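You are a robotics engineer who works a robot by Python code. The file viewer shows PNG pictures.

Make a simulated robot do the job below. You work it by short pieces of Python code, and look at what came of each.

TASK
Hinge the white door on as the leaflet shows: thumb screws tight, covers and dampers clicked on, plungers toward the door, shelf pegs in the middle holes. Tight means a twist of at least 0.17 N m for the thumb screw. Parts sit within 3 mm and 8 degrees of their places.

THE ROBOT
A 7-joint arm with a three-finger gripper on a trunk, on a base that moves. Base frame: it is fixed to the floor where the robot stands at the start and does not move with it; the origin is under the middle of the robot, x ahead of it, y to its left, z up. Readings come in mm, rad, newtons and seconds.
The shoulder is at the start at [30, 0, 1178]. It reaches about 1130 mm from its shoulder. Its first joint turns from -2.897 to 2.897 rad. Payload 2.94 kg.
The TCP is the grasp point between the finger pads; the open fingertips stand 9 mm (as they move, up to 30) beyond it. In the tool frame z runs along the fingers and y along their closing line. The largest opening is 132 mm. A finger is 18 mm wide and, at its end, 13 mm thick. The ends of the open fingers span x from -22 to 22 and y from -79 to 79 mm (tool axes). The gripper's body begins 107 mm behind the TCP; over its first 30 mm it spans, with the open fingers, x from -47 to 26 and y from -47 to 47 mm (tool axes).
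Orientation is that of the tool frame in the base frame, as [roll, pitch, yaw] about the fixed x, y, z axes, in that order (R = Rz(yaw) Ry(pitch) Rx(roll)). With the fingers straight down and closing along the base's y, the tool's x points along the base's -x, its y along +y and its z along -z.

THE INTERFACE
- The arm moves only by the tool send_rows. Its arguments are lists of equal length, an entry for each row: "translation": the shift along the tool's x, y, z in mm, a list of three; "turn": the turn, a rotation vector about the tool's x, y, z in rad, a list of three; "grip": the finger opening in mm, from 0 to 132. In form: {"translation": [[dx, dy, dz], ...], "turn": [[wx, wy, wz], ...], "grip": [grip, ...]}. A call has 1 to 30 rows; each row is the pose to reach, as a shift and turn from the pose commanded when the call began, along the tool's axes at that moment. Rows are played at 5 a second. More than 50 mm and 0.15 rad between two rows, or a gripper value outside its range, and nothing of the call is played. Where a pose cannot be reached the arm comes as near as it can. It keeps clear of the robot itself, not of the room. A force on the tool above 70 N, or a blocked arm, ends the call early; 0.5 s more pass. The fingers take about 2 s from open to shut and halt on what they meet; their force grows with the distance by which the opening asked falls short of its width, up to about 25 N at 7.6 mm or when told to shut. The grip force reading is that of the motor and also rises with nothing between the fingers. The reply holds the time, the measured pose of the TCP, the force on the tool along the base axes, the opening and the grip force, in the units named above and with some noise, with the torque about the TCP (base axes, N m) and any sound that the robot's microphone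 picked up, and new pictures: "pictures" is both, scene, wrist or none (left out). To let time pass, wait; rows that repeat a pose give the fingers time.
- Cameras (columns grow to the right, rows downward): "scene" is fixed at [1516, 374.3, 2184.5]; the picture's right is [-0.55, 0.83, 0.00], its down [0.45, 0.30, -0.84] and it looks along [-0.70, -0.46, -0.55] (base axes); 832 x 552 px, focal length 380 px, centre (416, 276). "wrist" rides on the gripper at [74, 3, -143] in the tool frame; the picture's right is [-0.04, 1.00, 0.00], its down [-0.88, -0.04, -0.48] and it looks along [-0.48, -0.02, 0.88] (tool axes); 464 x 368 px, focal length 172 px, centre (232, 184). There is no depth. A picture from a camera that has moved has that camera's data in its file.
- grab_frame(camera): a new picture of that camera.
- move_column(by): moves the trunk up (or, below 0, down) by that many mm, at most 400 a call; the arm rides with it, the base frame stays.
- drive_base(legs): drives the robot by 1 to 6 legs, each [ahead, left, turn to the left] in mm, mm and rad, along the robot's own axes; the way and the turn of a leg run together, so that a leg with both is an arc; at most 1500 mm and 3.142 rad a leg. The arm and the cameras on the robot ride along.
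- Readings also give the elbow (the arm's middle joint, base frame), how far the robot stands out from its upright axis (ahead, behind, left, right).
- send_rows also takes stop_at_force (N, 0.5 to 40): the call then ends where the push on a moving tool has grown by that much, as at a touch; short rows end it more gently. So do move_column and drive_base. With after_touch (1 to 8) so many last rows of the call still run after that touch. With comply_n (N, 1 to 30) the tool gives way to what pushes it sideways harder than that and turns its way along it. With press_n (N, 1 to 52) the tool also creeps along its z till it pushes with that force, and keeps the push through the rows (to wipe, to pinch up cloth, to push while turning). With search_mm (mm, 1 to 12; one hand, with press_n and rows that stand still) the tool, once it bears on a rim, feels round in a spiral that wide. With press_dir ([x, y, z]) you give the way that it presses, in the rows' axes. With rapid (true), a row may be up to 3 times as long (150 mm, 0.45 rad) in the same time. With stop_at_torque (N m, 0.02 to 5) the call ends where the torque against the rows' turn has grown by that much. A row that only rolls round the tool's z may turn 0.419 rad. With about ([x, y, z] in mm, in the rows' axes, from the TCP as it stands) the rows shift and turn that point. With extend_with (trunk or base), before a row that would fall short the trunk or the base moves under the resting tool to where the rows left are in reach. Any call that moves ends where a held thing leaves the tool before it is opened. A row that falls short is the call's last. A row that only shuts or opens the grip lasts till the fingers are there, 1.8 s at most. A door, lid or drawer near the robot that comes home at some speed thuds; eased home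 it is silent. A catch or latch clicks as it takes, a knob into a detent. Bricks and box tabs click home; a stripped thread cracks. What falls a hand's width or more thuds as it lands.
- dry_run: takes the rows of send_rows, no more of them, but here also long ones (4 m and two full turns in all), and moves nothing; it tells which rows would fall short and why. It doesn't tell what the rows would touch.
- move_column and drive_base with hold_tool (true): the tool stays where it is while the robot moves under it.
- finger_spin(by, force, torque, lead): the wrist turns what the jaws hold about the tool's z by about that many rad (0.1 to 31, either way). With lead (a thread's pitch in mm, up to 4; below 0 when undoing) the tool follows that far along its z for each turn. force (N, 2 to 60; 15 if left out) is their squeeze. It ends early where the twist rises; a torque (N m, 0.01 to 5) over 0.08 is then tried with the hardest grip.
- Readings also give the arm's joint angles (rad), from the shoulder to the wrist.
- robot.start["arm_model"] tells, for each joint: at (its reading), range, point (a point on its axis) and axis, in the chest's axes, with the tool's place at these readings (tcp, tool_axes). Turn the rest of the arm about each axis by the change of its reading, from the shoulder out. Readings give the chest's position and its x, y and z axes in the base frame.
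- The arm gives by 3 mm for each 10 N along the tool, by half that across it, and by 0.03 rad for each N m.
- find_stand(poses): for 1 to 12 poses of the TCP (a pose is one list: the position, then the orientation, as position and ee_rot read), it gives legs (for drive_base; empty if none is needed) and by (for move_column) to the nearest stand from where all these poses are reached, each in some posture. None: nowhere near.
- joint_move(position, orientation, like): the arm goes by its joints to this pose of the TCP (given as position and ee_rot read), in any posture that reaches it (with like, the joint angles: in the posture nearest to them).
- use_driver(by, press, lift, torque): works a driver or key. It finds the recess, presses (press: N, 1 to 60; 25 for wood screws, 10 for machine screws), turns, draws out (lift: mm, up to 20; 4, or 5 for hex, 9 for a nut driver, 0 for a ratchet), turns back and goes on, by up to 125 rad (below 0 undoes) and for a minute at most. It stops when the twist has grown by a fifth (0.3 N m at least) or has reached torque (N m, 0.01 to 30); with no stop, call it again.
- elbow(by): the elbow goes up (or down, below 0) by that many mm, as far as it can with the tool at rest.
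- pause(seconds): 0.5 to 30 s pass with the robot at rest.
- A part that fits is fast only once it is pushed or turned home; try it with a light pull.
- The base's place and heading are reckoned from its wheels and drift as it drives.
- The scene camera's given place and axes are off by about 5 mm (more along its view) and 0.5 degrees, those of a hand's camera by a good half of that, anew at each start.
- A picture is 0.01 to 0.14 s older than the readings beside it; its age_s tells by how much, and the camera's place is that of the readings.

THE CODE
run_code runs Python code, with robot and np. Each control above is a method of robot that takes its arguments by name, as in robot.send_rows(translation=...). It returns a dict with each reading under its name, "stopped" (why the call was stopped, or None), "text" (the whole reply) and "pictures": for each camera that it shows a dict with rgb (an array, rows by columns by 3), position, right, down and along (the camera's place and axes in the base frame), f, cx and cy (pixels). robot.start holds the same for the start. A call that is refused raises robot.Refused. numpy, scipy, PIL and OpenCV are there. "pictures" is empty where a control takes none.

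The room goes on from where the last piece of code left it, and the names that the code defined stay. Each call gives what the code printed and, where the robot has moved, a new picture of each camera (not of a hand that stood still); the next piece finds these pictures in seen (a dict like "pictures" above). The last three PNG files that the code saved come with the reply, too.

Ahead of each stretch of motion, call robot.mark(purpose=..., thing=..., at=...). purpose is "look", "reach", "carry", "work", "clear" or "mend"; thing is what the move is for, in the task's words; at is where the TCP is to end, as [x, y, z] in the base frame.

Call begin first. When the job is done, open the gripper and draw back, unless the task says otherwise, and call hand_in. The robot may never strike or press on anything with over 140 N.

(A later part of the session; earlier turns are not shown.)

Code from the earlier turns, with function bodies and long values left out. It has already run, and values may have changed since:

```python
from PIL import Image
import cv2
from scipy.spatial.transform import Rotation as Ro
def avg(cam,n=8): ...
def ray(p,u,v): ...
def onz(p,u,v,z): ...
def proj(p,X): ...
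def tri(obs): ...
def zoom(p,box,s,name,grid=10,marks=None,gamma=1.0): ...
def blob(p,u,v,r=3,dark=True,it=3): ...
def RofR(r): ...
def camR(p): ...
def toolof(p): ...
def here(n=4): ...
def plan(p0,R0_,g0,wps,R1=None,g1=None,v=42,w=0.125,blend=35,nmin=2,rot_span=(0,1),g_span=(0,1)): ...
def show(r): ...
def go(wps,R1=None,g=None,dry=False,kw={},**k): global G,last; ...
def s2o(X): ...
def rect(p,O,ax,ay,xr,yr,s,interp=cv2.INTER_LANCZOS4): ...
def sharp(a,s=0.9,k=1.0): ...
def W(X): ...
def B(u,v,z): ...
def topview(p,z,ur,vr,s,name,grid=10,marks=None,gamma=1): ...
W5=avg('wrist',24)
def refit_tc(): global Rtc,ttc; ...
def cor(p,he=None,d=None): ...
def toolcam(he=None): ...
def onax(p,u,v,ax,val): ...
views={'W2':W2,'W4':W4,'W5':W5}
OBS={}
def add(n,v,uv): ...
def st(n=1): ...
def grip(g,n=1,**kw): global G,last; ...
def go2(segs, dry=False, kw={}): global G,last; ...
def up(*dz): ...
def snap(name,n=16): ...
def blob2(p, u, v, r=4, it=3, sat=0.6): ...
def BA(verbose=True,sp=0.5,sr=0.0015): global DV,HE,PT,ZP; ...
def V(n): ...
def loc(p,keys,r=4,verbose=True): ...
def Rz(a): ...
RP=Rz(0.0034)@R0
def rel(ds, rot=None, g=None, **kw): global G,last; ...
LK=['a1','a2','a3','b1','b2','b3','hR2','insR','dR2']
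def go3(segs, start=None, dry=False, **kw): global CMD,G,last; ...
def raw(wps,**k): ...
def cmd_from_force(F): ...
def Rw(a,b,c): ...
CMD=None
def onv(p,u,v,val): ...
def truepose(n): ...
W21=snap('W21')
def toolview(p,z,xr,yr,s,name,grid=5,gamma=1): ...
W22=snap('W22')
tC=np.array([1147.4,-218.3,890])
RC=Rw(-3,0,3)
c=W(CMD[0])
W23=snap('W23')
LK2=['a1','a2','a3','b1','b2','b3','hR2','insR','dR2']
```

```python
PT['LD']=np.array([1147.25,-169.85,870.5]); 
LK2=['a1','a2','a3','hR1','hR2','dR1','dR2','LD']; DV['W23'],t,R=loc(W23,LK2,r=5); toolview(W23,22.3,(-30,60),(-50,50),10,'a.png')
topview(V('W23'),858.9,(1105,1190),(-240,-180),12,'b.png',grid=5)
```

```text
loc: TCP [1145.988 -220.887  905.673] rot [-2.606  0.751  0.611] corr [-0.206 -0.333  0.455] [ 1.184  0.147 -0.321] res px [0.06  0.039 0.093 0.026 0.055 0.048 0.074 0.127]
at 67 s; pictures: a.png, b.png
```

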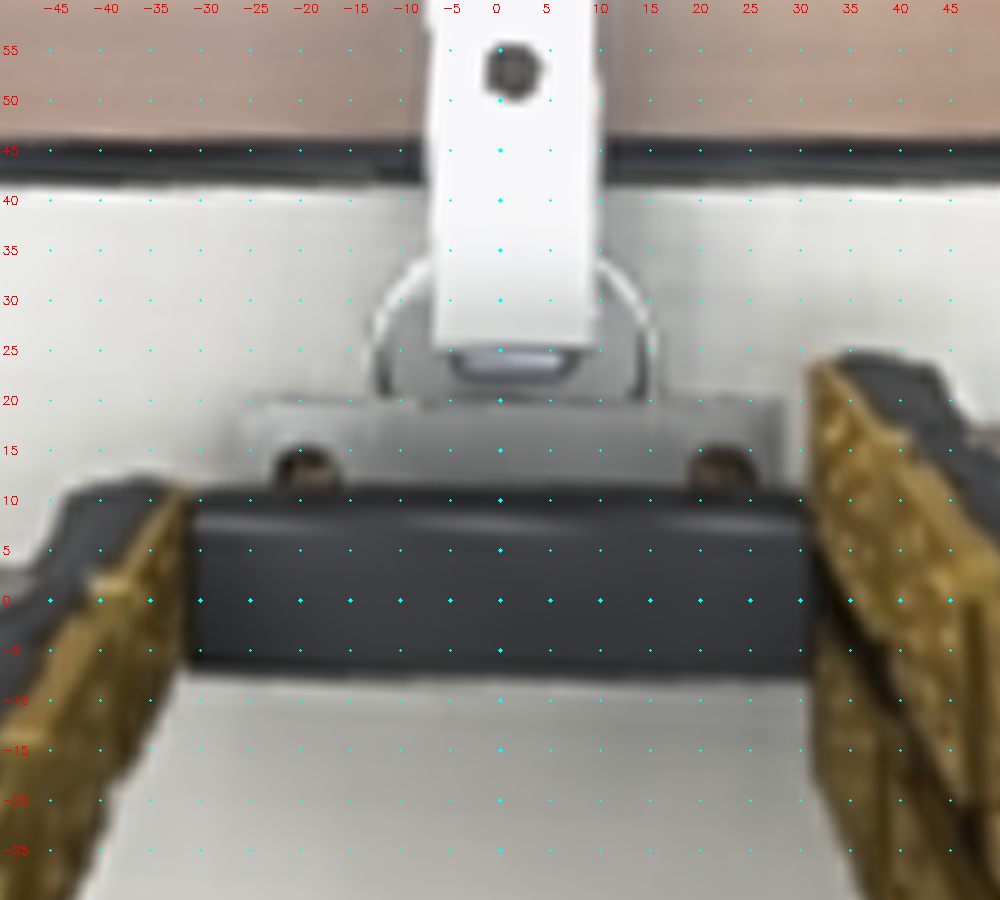

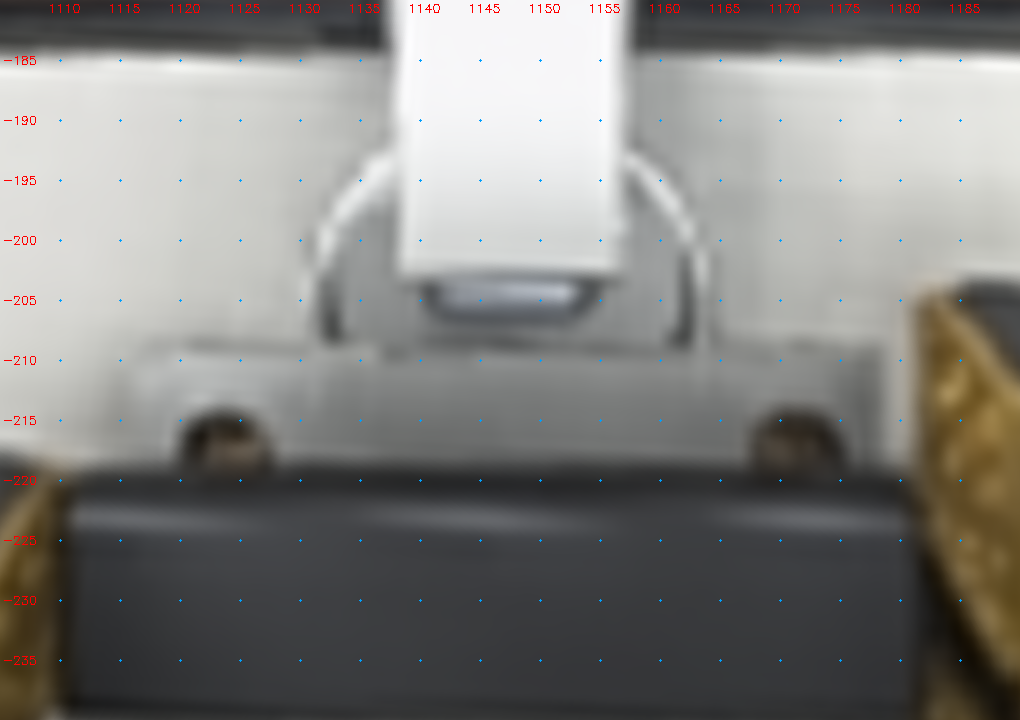

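```python
def edge_x(p,z,ys,x0,x1):
    q=toolcam(); q['rgb']=p['rgb']; out=[]
    for y in ys:
        a=rect(q,[0,0,z],np.array([0,1.,0]),np.array([1.,0,0]),(y-2,y+2),(x0,x1),10,cv2.INTER_CUBIC).mean((1,2))
        g=np.abs(np.diff(a)); g=np.clip(g-0.4*g.max(),0,None); out.append(x0+((np.arange(len(g))+1)/10*g).sum()/g.sum())
    return np.polyfit(ys,out,1)
print(edge_x(W23,22.8,np.arange(-26,27,4),-12,-4),edge_x(W22,22.8,np.arange(-26,27,4),-12,-4),edge_x(W22,30.8,np.arange(-26,27,4),6,13))
RC=Rw(-4,0,9)
go3([raw([(1147.5,-218.2,z) for z in (905,904,902.5,901,899.5,898,896.5,895,893.5,892,890.5,889,888)],R=RC)],start=truepose('W23'),stop_at_force=4); st()
W24=snap('W24'); DV['W24'],t,R=loc(W24,['a1','a2','a3','hR2','dR1','dR2','LD'],r=5); toolview(W24,22.3,(-30,60),(-50,50),10,'a.png')
```

```text
[-0.003 -8.412] [-0.004 -8.682] [-0.004  8.284]
t 70.6 pos [1069.9, -471.6, 888.9] rot [-3.138, 0.002, 1.352] F [-2.7, -1.5, -2.4] T [-0.01, 0.03, 0.0] w 63.9 ff 24.4 stop stopped in row 13: the force on the tool changed by as much as was asked; the commanded pose now lies on the row's line, as far along as the tool got
   > joints allow a turn about the tool's z of: [2.443, -3.491]
   > heard: snap
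   > stopped in row 13: the force on the tool changed by as much as was asked; the commanded pose now lies on the row's line, as far along as the tool got
W [1148.432 -218.608  889.647] tilt/yaw mrad (u,v,z) [-1.455  1.866  9.544]
loc: TCP [1147.613 -218.471  889.863] rot [-1.672  2.791  8.986] corr [-0.818  0.137  0.216] [-0.223  0.924 -0.559] res px [0.029 0.066 0.116 0.058 0.055 0.012 0.128]
at 71 s; pictures: scene, wrist, a.png
```

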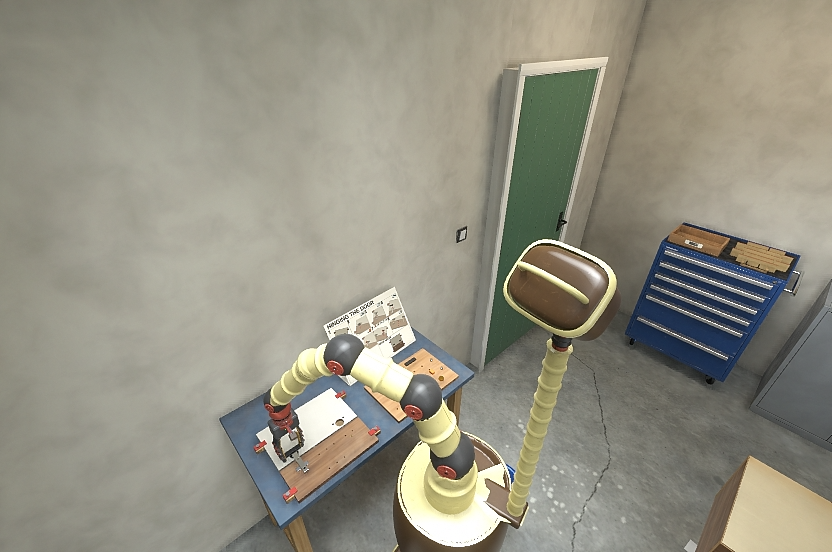

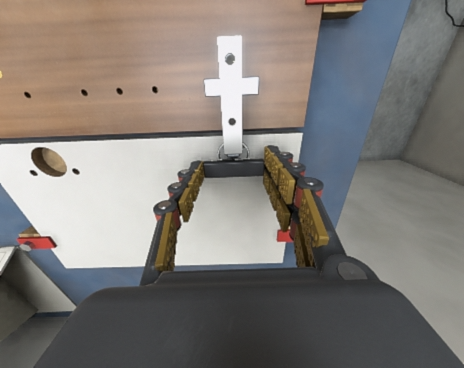

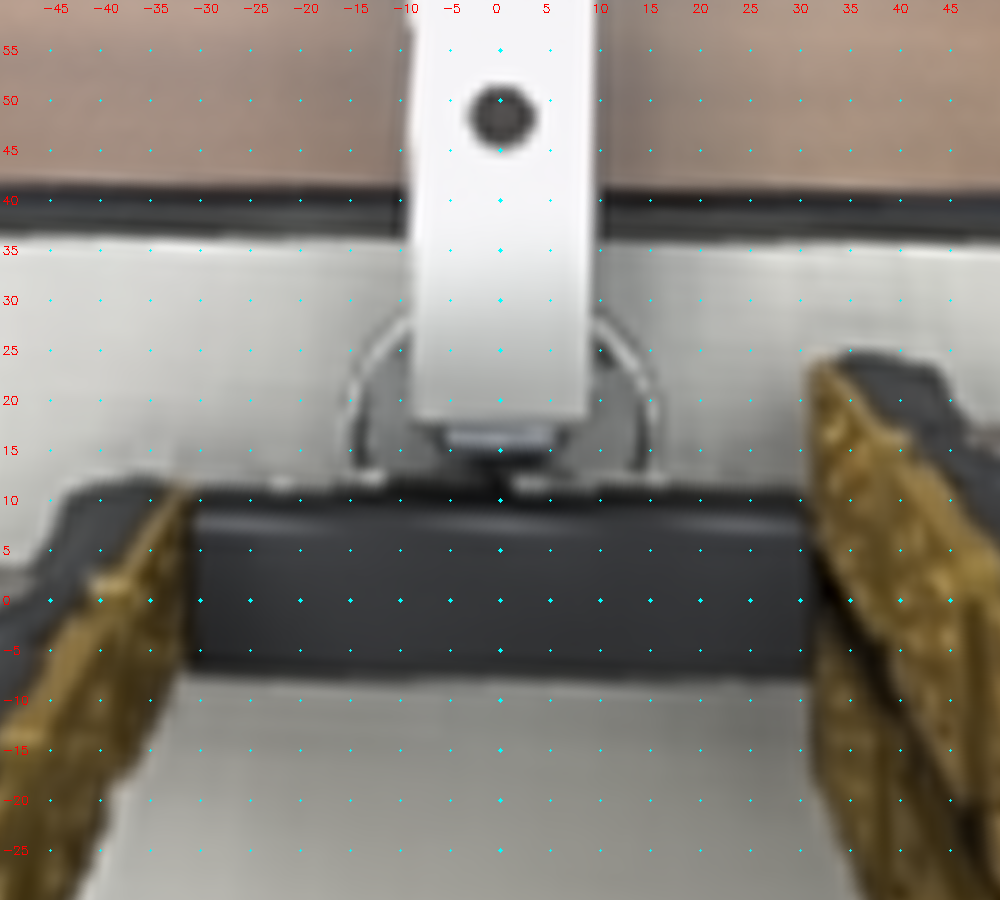

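```python
robot.mark(purpose='work',thing='cover',at=B(*tC).tolist())
rel([(0,0,z) for z in (-2.5,-5,-5,-2,0.6,0.6,0.6)]); st()
W25=snap('W25'); DV['W25'],t,R=loc(W25,['a1','a2','a3','hR2','dR1','dR2','LD'],r=5); print(edge_x(W25,22.8,np.arange(-26,27,4),-12,-4))
```

```text
t 72.1 pos [1069.8, -471.6, 888.9] rot [-3.14, 0.002, 1.352] F [-0.4, 0.0, -4.7] T [-0.02, 0.07, 0.0] w 63.9 ff 24.2 stop None
   > mean force: [-0.81, 0.68, -4.45]
   > joints allow a turn about the tool's z of: [2.443, -3.491]
W [1148.463 -218.622  889.654] tilt/yaw mrad (u,v,z) [-1.55   1.673  9.596]
loc: TCP [1147.6   -218.484  889.851] rot [-1.446  2.555  9.028] corr [-0.863  0.137  0.197] [ 0.099  0.882 -0.569] res px [0.012 0.062 0.126 0.033 0.031 0.021 0.151]
[-0.002 -8.461]
at 72 s; pictures: scene, wrist
```

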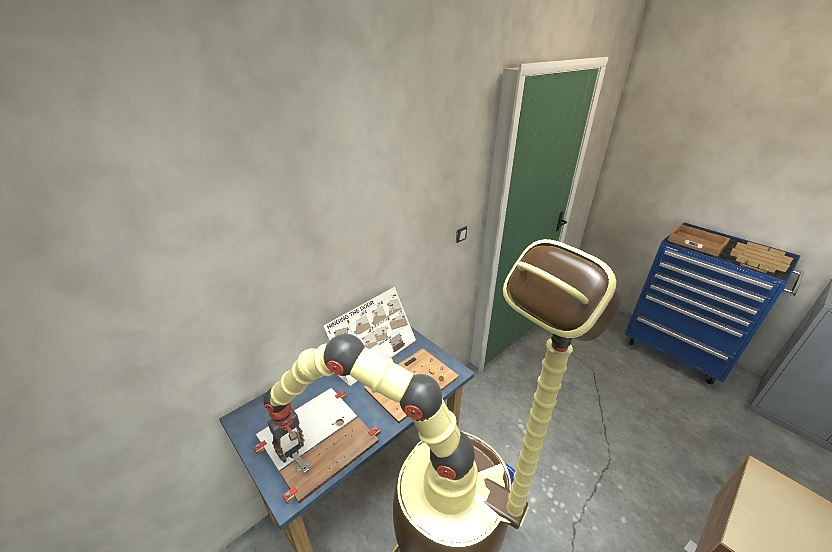

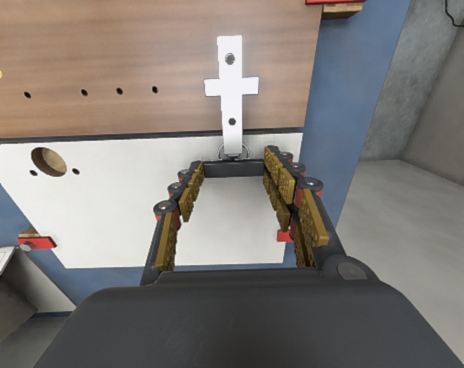

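```python
a=W(here(1)[0]); s0=cmd_from_force([-0.8,0.7,-4.4])
robot.mark(purpose='clear',thing='cover',at=B(*(a+[0,0,20])).tolist())
go3([raw([a+[0,0,.5]],g=76),raw([a+[0,0,6],a+[0,0,18]])],start=s0)
W26=snap('W26')
robot.mark(purpose='reach',thing='thumb screw',at=B(542.5,-88.2,891.5).tolist())
go3([dict(wps=[(1125,-214,928),(580,-95,928),(542.5,-88.2,914)],R=RP,g=42,blend=30),raw([(542.5,-88.2,912),(542.5,-88.2,911)])]); st()
W27=snap('W27'); zoom(W27,(60,80,400,280),5,'b.png',grid=20); zoom(W26,(180,30,290,200),6,'a.png',grid=10)
```

```text
t 74.7 pos [1069.1, -469.0, 907.6] rot [-3.138, 0.002, 1.352] F [-0.5, -0.3, 0.0] T [0.0, 0.01, -0.01] w 75.8 ff 0.1 stop None
   > joints allow a turn about the tool's z of: [2.443, -3.491]
rows 3 actual-cmd [-0.569  0.897  1.448] [-0.525  2.732  0.62 ]
t 79.6 pos [510.1, -205.7, 909.9] rot [3.138, 0.004, 1.348] F [0.0, 0.1, 0.6] T [-0.03, -0.01, 0.0] w 43.7 ff 0.0 stop None
   > joints allow a turn about the tool's z of: [3.665, -2.269]
rows 20 actual-cmd [ 0.417  2.211 -0.36 ] [-1.495 -1.151 -0.561]
W [542.917 -85.989 910.64 ] tilt/yaw mrad (u,v,z) [-1.497 -1.148  2.839]
at 80 s; pictures: scene, wrist, b.png, a.png
```

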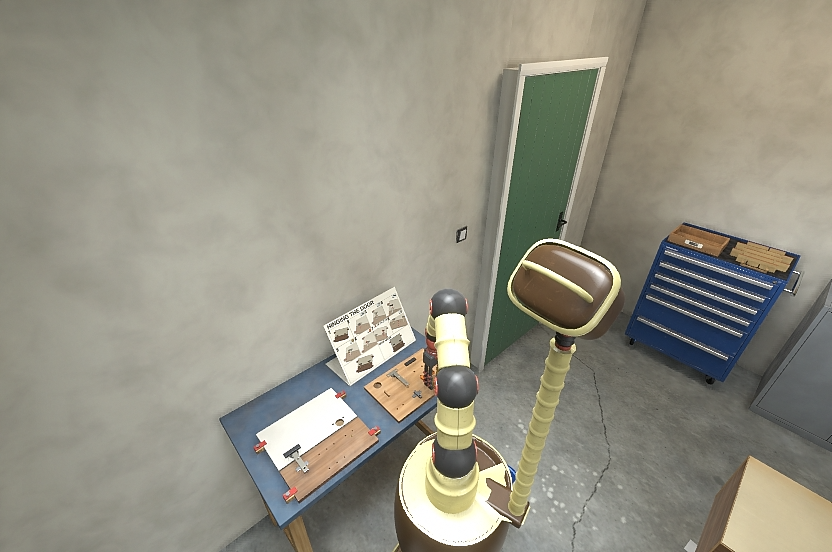

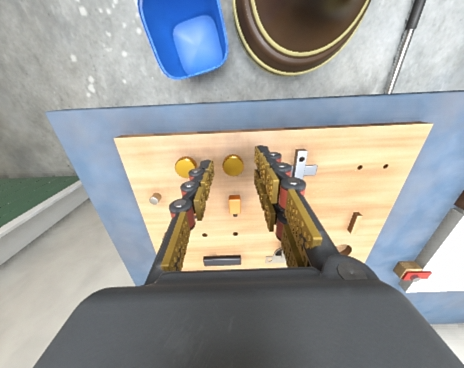

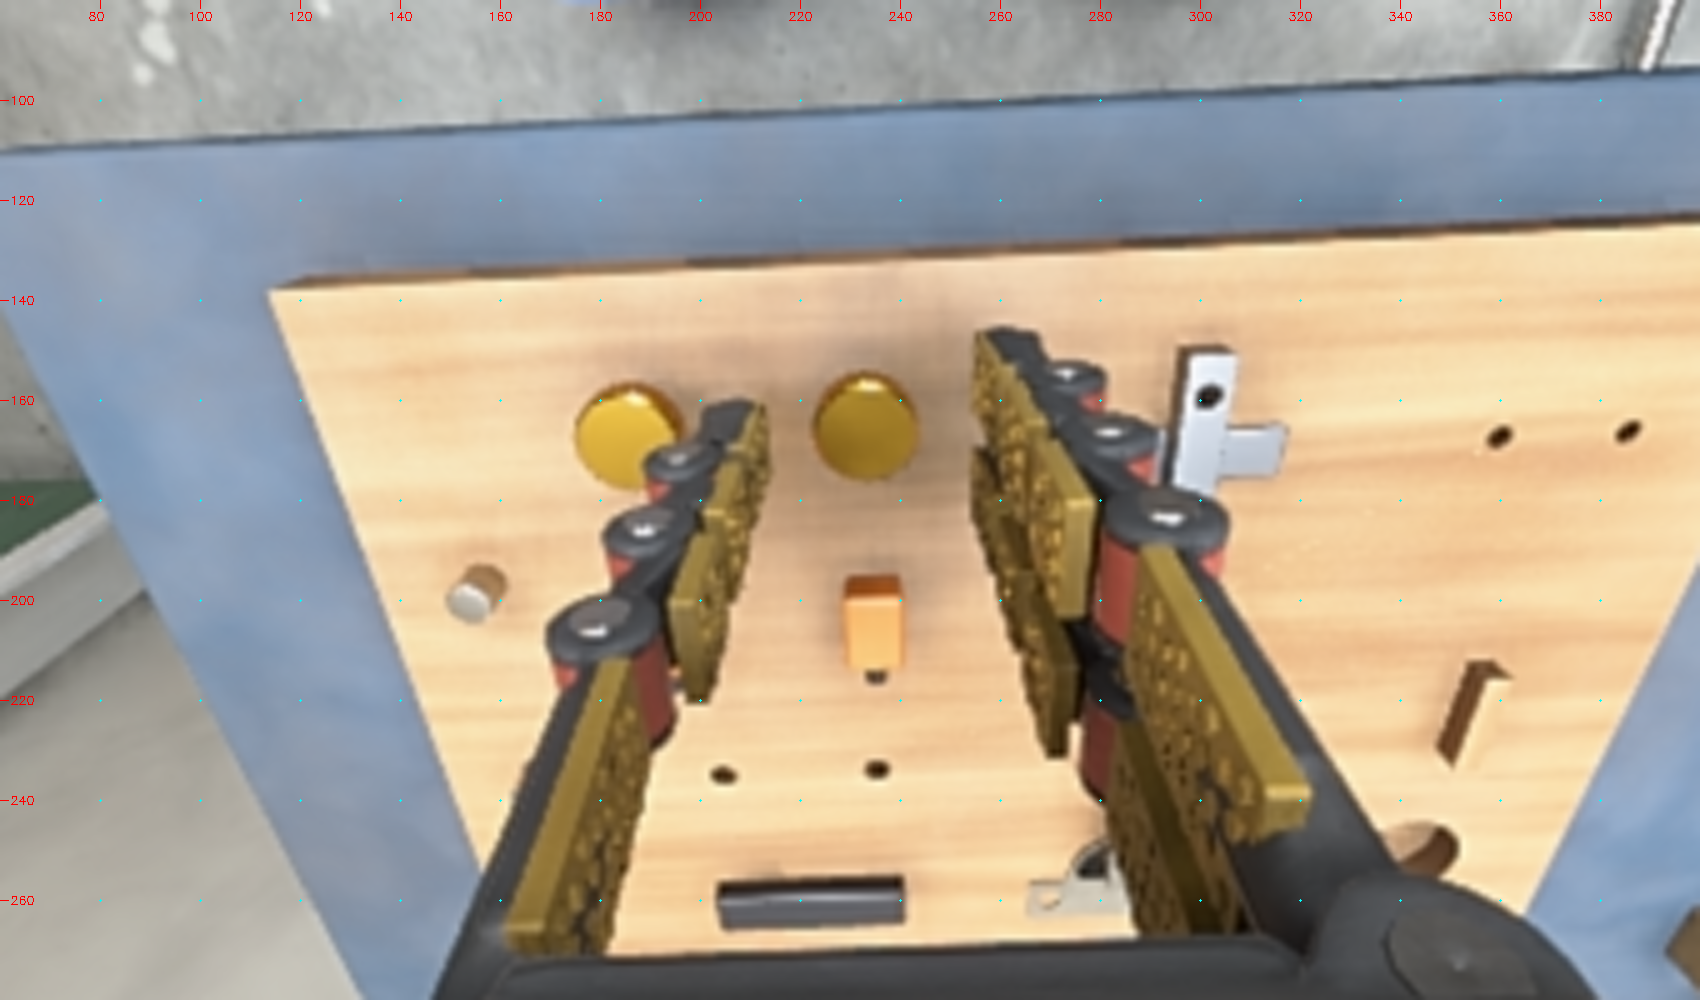

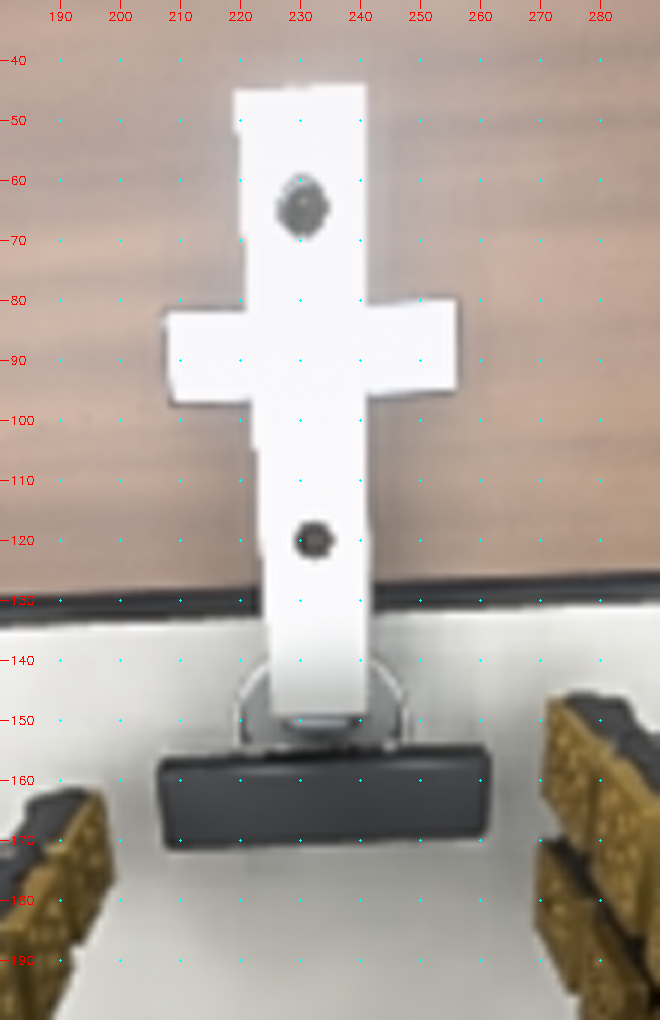

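```python
add('k1','W27',blob2(W27,360,167.3)); add('k2','W27',blob2(W27,385.6,166.2)); add('pRh','W27',blob2(W27,302,159.2)); add('pg1','W27',(153.7,200.5))
add('c1','W27',blob2(W27,204.7,235)); add('c2','W27',blob2(W27,235.3,233.8)); add('fl3','W27',(269.8,260.2))
BA(verbose=False); print({k:PT[k] for k in('k1','k2','pRh','pg1','s1','s2','insL')}); print(W(truepose('W27')[0]))
for k in('c1','c2'): PT[k]=W(onz(V('W27'),*OBS[k]['W27'],854.7)); print(PT[k])
topview(V('W27'),870,(520,565),(-175,-65),9,'a.png',grid=5)
topview(V('W20'),870,(520,565),(-175,-65),9,'b.png',grid=5)
zoom(W5,(0,140,120,230),10,'c.png')
```

```text
HE [-0.892 -3.278 -0.261] [-4.688 -1.842  0.403] sd [0.569 0.302 1.052] [1.12  1.637 1.004] [  0.808   0.022 857.223] rms 0.5020331104560614
{'k1': array([ 701.323, -103.642,  854.584]), 'k2': array([ 733.377, -103.462,  854.284]), 'pRh': array([622.238, -85.702, 864.422]), 'pg1': array([ 437.338, -134.154,  865.742]), 's1': array([542.406, -88.389, 869.823]), 's2': array([487.233, -88.607, 870.156]), 'insL': array([1147.312, -124.175,  857.217])}
[543.109 -85.564 910.157]
[ 493.848 -209.026  854.7  ]
[ 541.879 -208.685  854.7  ]
at 80 s; pictures: a.png, b.png, c.png
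```

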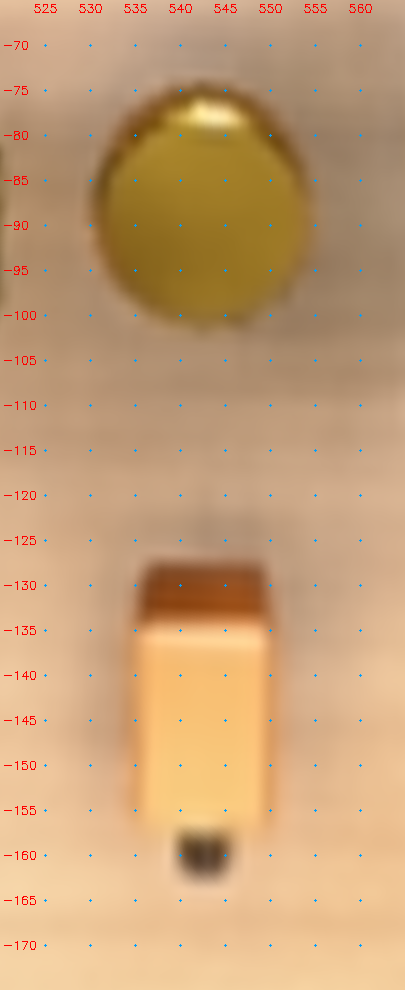

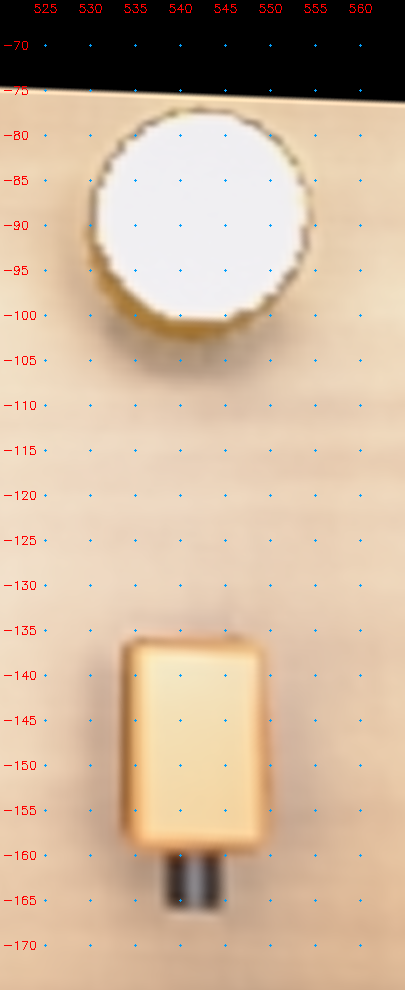

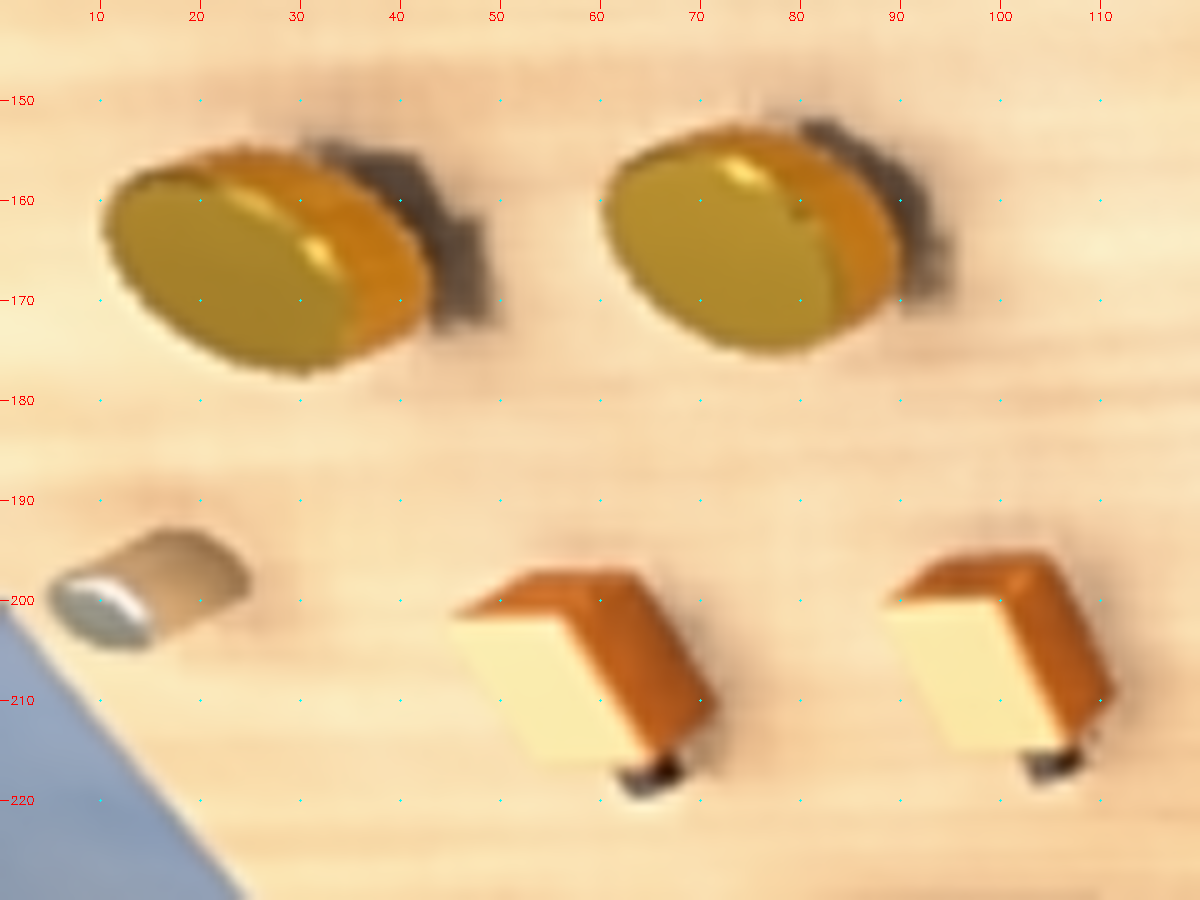

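```python
go3([dict(wps=[(542.4,-88.9,901),(542.4,-89.1,892.3)],R=RP,g=34,v=7,blend=4),raw([(542.4,-89.1,892)])],start=truepose('W27'),stop_at_force=5); st()
W28=snap('W28'); DV['W28'],t,R=loc(W28,['k1','k2','pRh','c2'],r=4.5); toolview(W28,t[2]-870,(-30,30),(-40,40),12,'a.png')
```

```text
t 81.4 pos [507.1, -210.8, 891.4] rot [-3.142, 0.006, 1.347] F [0.1, 0.7, -0.7] T [0.01, 0.04, 0.01] w 35.4 ff 0.1 stop None
   > joints allow a turn about the tool's z of: [3.665, -2.269]
rows 7 actual-cmd [-0.934 -2.485 -0.834] [-4.492 -0.761  0.532]
W [541.466 -91.585 891.166] tilt/yaw mrad (u,v,z) [-4.494 -0.753  3.932]
loc: TCP [542.254 -91.115 890.503] rot [-4.33  -0.207  4.355] corr [ 0.788  0.47  -0.662] [0.163 0.548 0.422] res px [0.129 0.075 0.066 0.051]
at 81 s; pictures: scene, wrist, a.png
```

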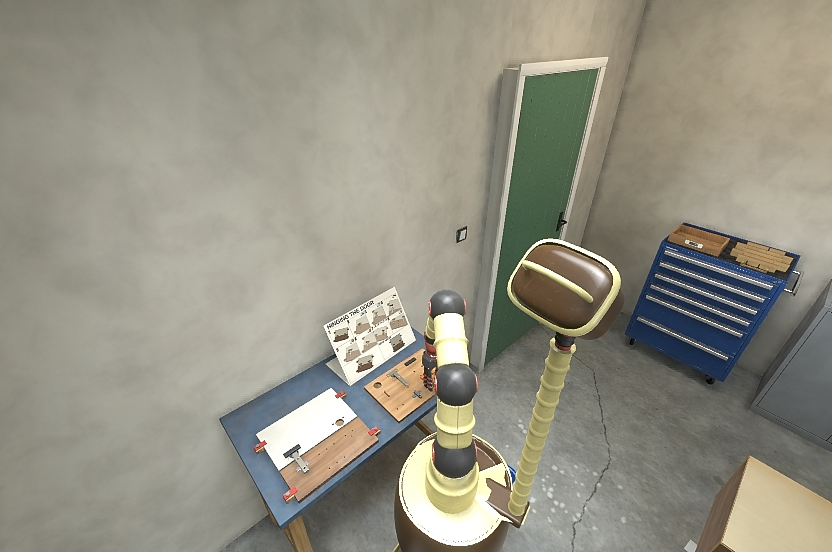

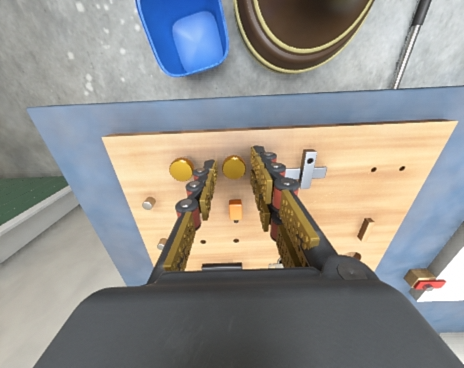

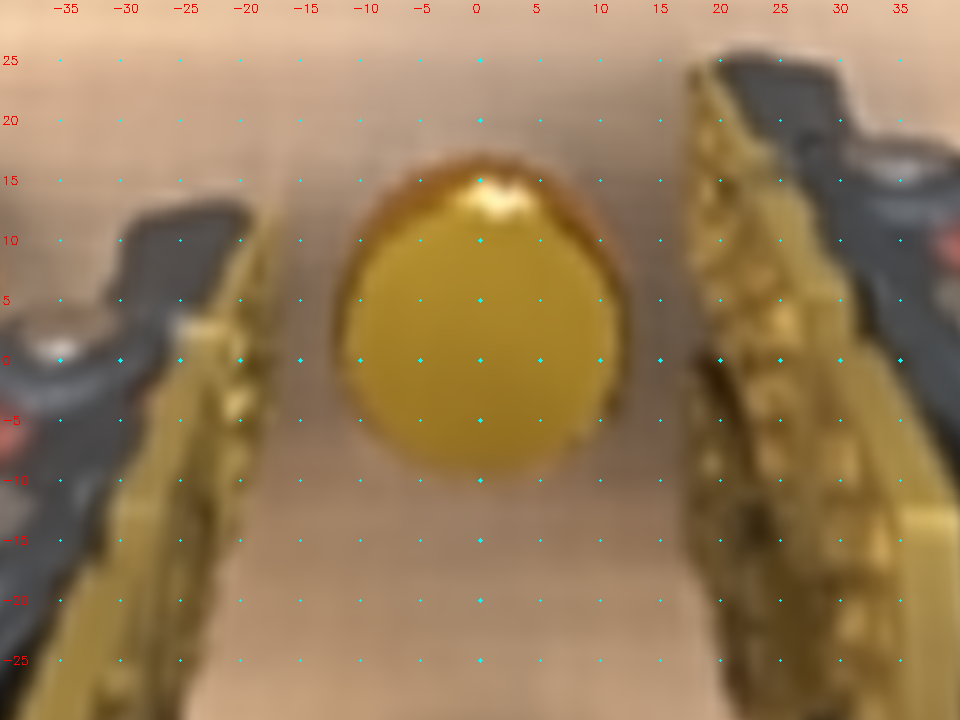

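```python
c=W(CMD[0])+[0.1,1.9,1.2]
go3([raw([c],g=30,R=Rw(3,0,3)),raw([c]*2,g=0)]); st()
W29=snap('W29'); DV['W29'],t,R=loc(W29,['k1','k2','pRh','c2'],r=4.5); zk=t[2]-870; toolview(W29,zk,(-30,30),(-40,40),12,'a.png')
```

```text
t 82.7 pos [508.5, -208.1, 893.6] rot [3.14, 0.004, 1.347] F [-0.1, 0.1, 0.0] T [0.01, 0.01, -0.01] w 23.6 ff 25.0 stop None
   > mean force: [0.08, -0.21, -0.29]
   > joints allow a turn about the tool's z of: [3.665, -2.269]
rows 3 actual-cmd [ 0.394 -1.724  0.617] [-6.843 -0.832  1.769]
W [542.894 -88.924 893.817] tilt/yaw mrad (u,v,z) [-3.845 -0.819  4.77 ]
loc: TCP [541.927 -88.701 893.458] rot [-3.879 -0.373  4.358] corr [-0.967  0.223 -0.358] [-0.035  0.445 -0.413] res px [0.127 0.072 0.059 0.021]
at 83 s; pictures: scene, wrist, a.png
```

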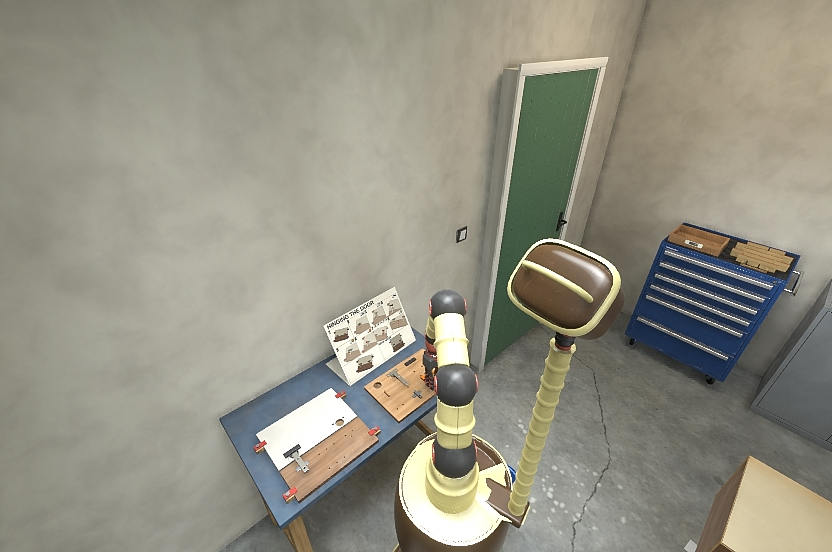

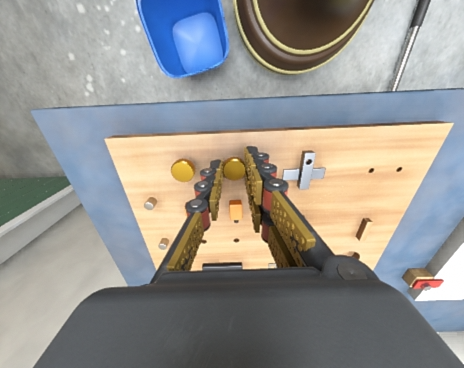

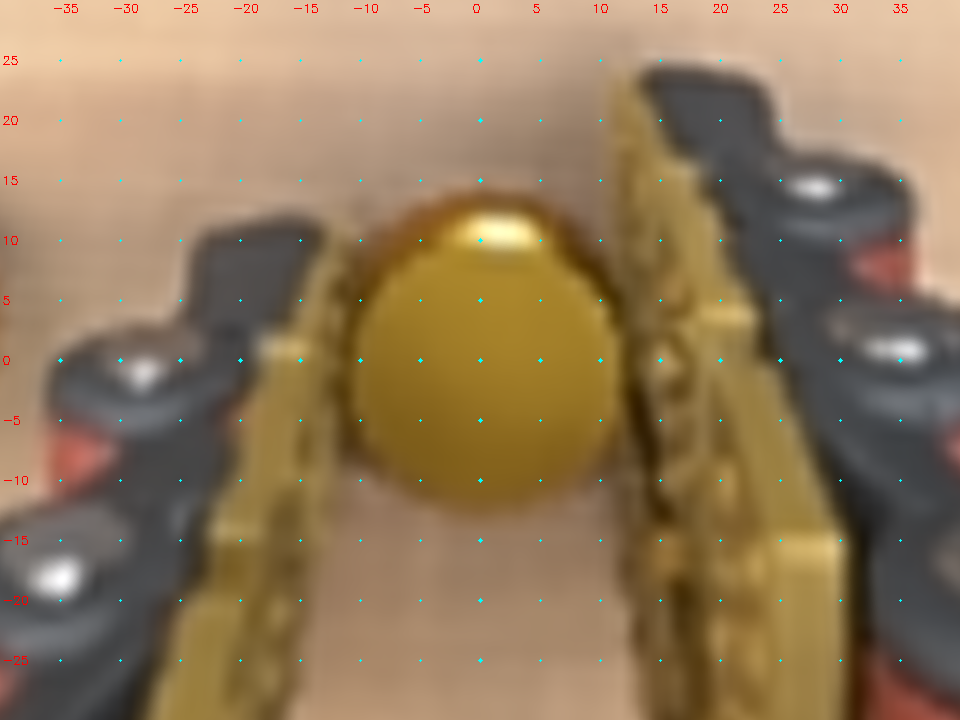

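```python
tS=np.array([1147.3-0.4,-124.15+0.6,930]); RS=Rw(-1,0,3)
robot.mark(purpose='carry',thing='thumb screw',at=B(tS[0],tS[1],910).tolist())
c=W(CMD[0])
go3([raw([c+[0,0,z] for z in(3,9,19)]),dict(wps=[c+[0,0,52],(1125,-123,948),(tS[0],tS[1],935)],R=RS,blend=22),raw([(tS[0],tS[1],z) for z in(933.5,932.5,932)])]); st()
W30=snap('W30'); DV['W30'],t,R=loc(W30,LK); toolview(W30,zk,(-30,50),(-40,40),10,'a.png')
S3=avg('scene',8); zoom(S3,(270,420,340,490),12,'b.png')
```

```text
t 88.4 pos [1087.5, -381.4, 931.8] rot [-3.142, 0.004, 1.349] F [0.0, 0.3, 0.0] T [-0.01, -0.02, 0.03] w 23.6 ff 24.6 stop None
   > joints allow a turn about the tool's z of: [2.443, -3.491]
rows 24 actual-cmd [-1.551 -3.978 -1.09 ] [-4.027  0.605  2.696]
W [1145.349 -127.528  930.91 ] tilt/yaw mrad (u,v,z) [-5.026  0.61   5.696]
loc: TCP [1145.372 -126.703  931.404] rot [-4.872  1.813  4.734] corr [0.023 0.825 0.493] [ 0.151  1.201 -0.965] res px [0.079 0.051 0.088 0.051 0.089 0.048 0.03  0.052 0.032]
at 88 s; pictures: scene, wrist, a.png, b.png
```

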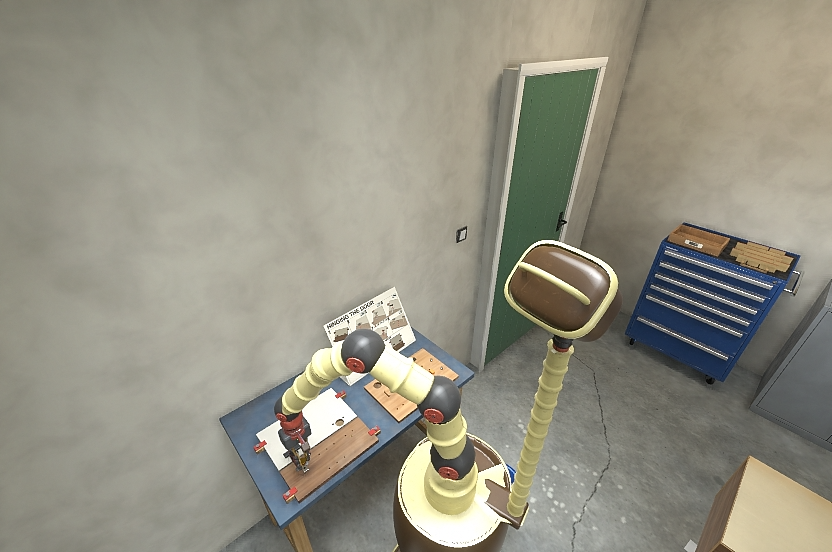

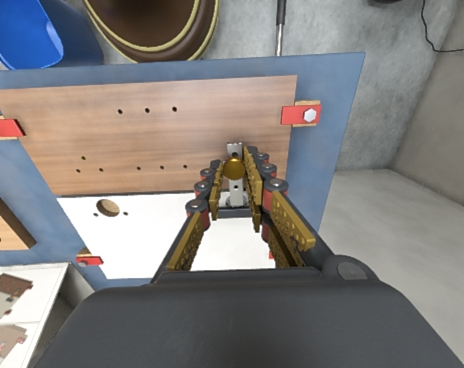

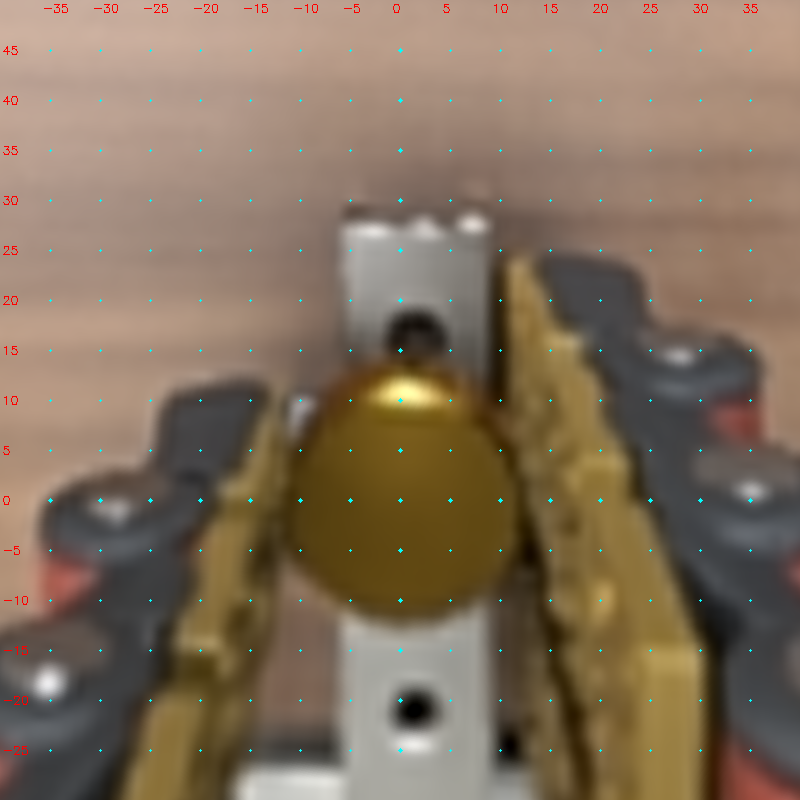

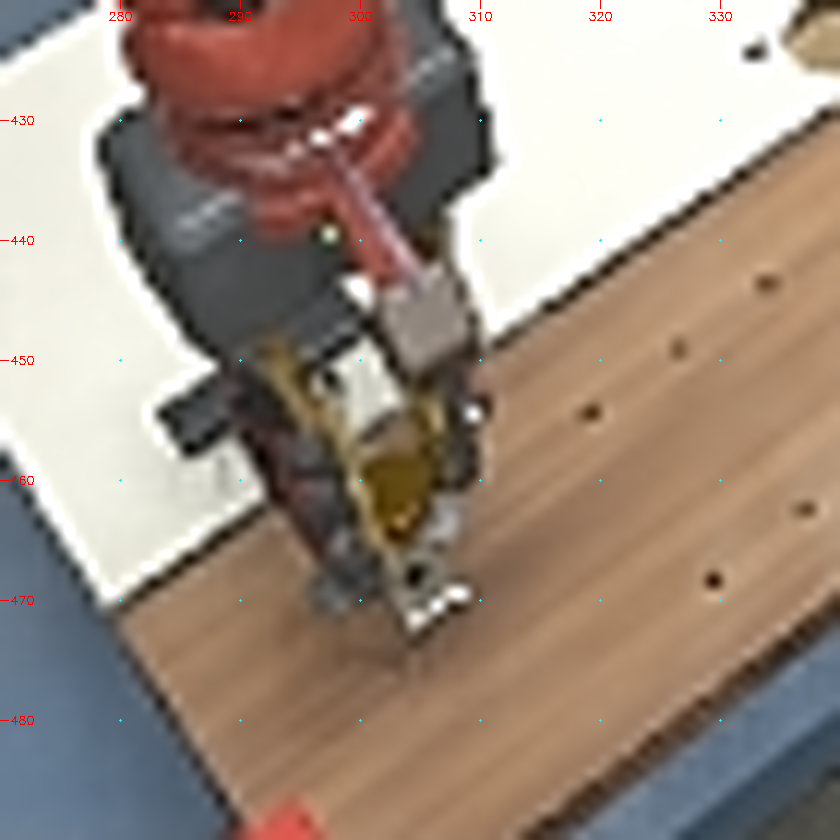

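```python
p_,R_=truepose('W30')
go3([raw([(tS[0],tS[1],z) for z in (930,928,926.5,925,923.5,922,920.5,919,917,915,913.5,912,910.5,909,907.5,906)],R=RS)],start=(p_+B(0.6,0.3,0),R_),stop_at_force=3); st()
W31=snap('W31'); DV['W31'],t,R=loc(W31,LK); toolview(W31,zk,(-30,50),(-40,40),10,'a.png')
```

```text
t 92.1 pos [1090.9, -377.5, 910.5] rot [-3.14, 0.006, 1.347] F [-0.7, 0.5, -1.9] T [0.02, 0.05, 0.01] w 23.6 ff 24.9 stop stopped in row 16: the force on the tool changed by as much as was asked; the commanded pose now lies on the row's line, as far along as the tool got
   > joints allow a turn about the tool's z of: [2.443, -3.491]
   > stopped in row 16: the force on the tool changed by as much as was asked; the commanded pose now lies on the row's line, as far along as the tool got
W [1148.006 -122.619  910.924] tilt/yaw mrad (u,v,z) [-3.785  2.322  2.802]
loc: TCP [1146.972 -123.389  910.483] rot [-3.996  2.437  3.07 ] corr [-1.034 -0.77  -0.441] [-0.211  0.116  0.268] res px [0.06  0.062 0.086 0.1   0.035 0.068 0.044 0.065 0.041]
at 92 s; pictures: scene, wrist, a.png
```

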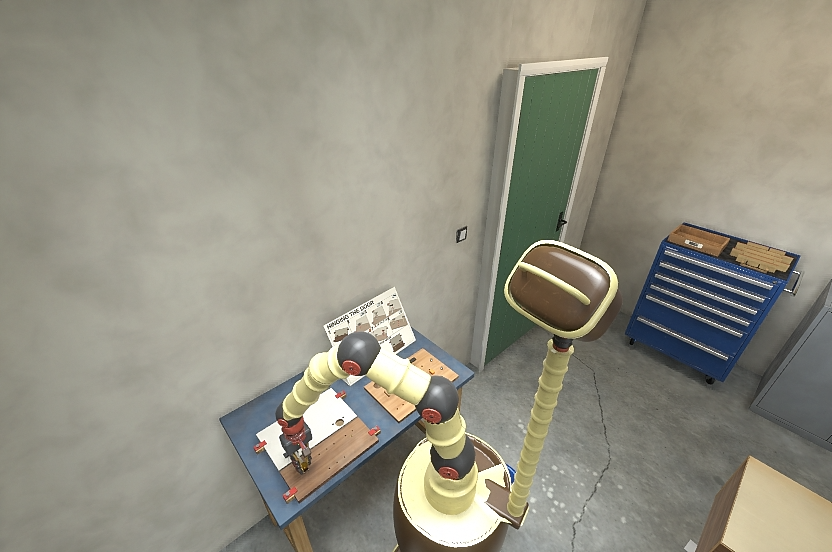

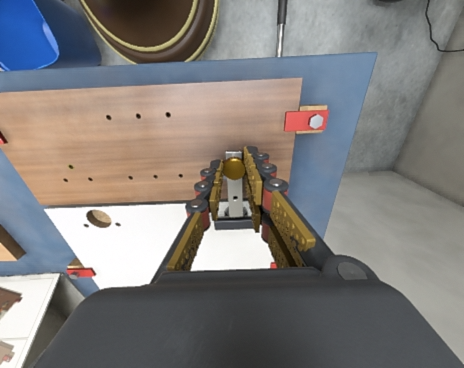

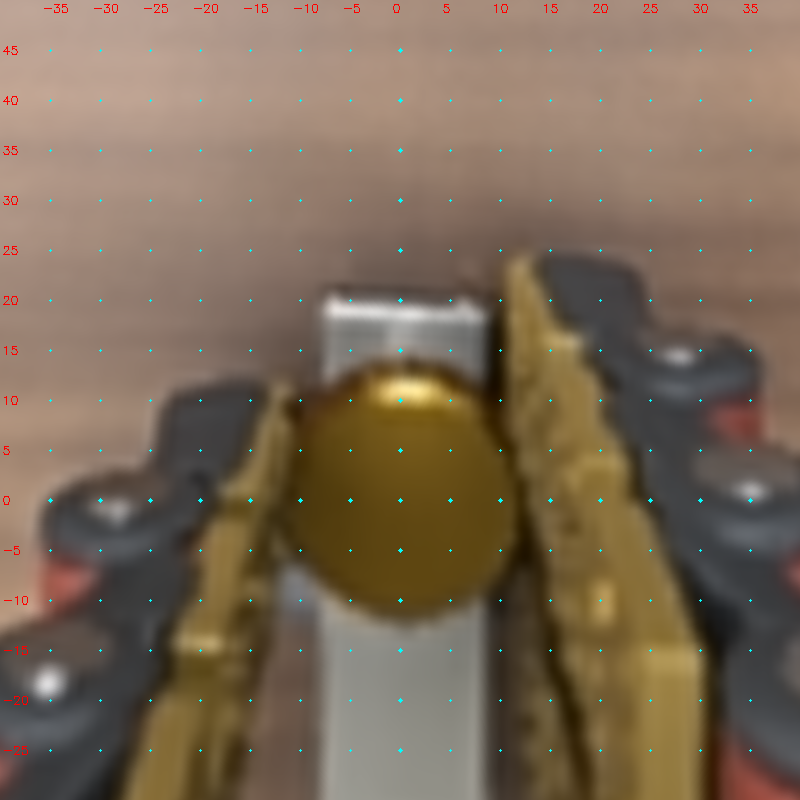

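```python
robot.mark(purpose='work',thing='thumb screw',at=B(tS[0],tS[1],909).tolist())
ang=[0,0.1,0.35,0.65,0.95,1.25,1.55,1.85,2.1,2.2]
last=robot.send_rows(translation=[[0,0,0]]*len(ang),turn=[[0,0,a] for a in ang],grip=[0]*len(ang),press_n=4,stop_at_torque=0.15); show(last); CMD=None
W32=snap('W32')
def vis(p,keys=None):
    q=cor(p); out=[]
    for k in (keys or ['a1','a2','a3','b1','b2','b3','hR1','hR2','insR','dR1','dR2']):
        u,v=proj(q,B(*PT[k]))
        if 8<u<456 and 8<v<262 and (v<138 or abs(u-234)>48+max(0,v-170)*0.65): out.append(k)
    return out
print(vis(W32)); st()
if len(vis(W32))>2: DV['W32'],t,R=loc(W32,vis(W32),r=5)
toolview(W32,zk,(-30,50),(-40,40),10,'a.png')
```

```text
t 94.5 pos [1091.5, -378.5, 910.3] rot [-3.141, -0.008, -0.856] F [3.8, -3.7, 2.5] T [-0.09, -0.02, 0.02] w 23.6 ff 25.1 stop None
   > joints allow a turn about the tool's z of: [0.175, -5.76]
['dR1', 'dR2']
W [1147.902 -123.148  910.758] tilt/yaw mrad (u,v,z) [    5.156    -8.205 -2198.337]
at 94 s; pictures: scene, wrist, a.png
```

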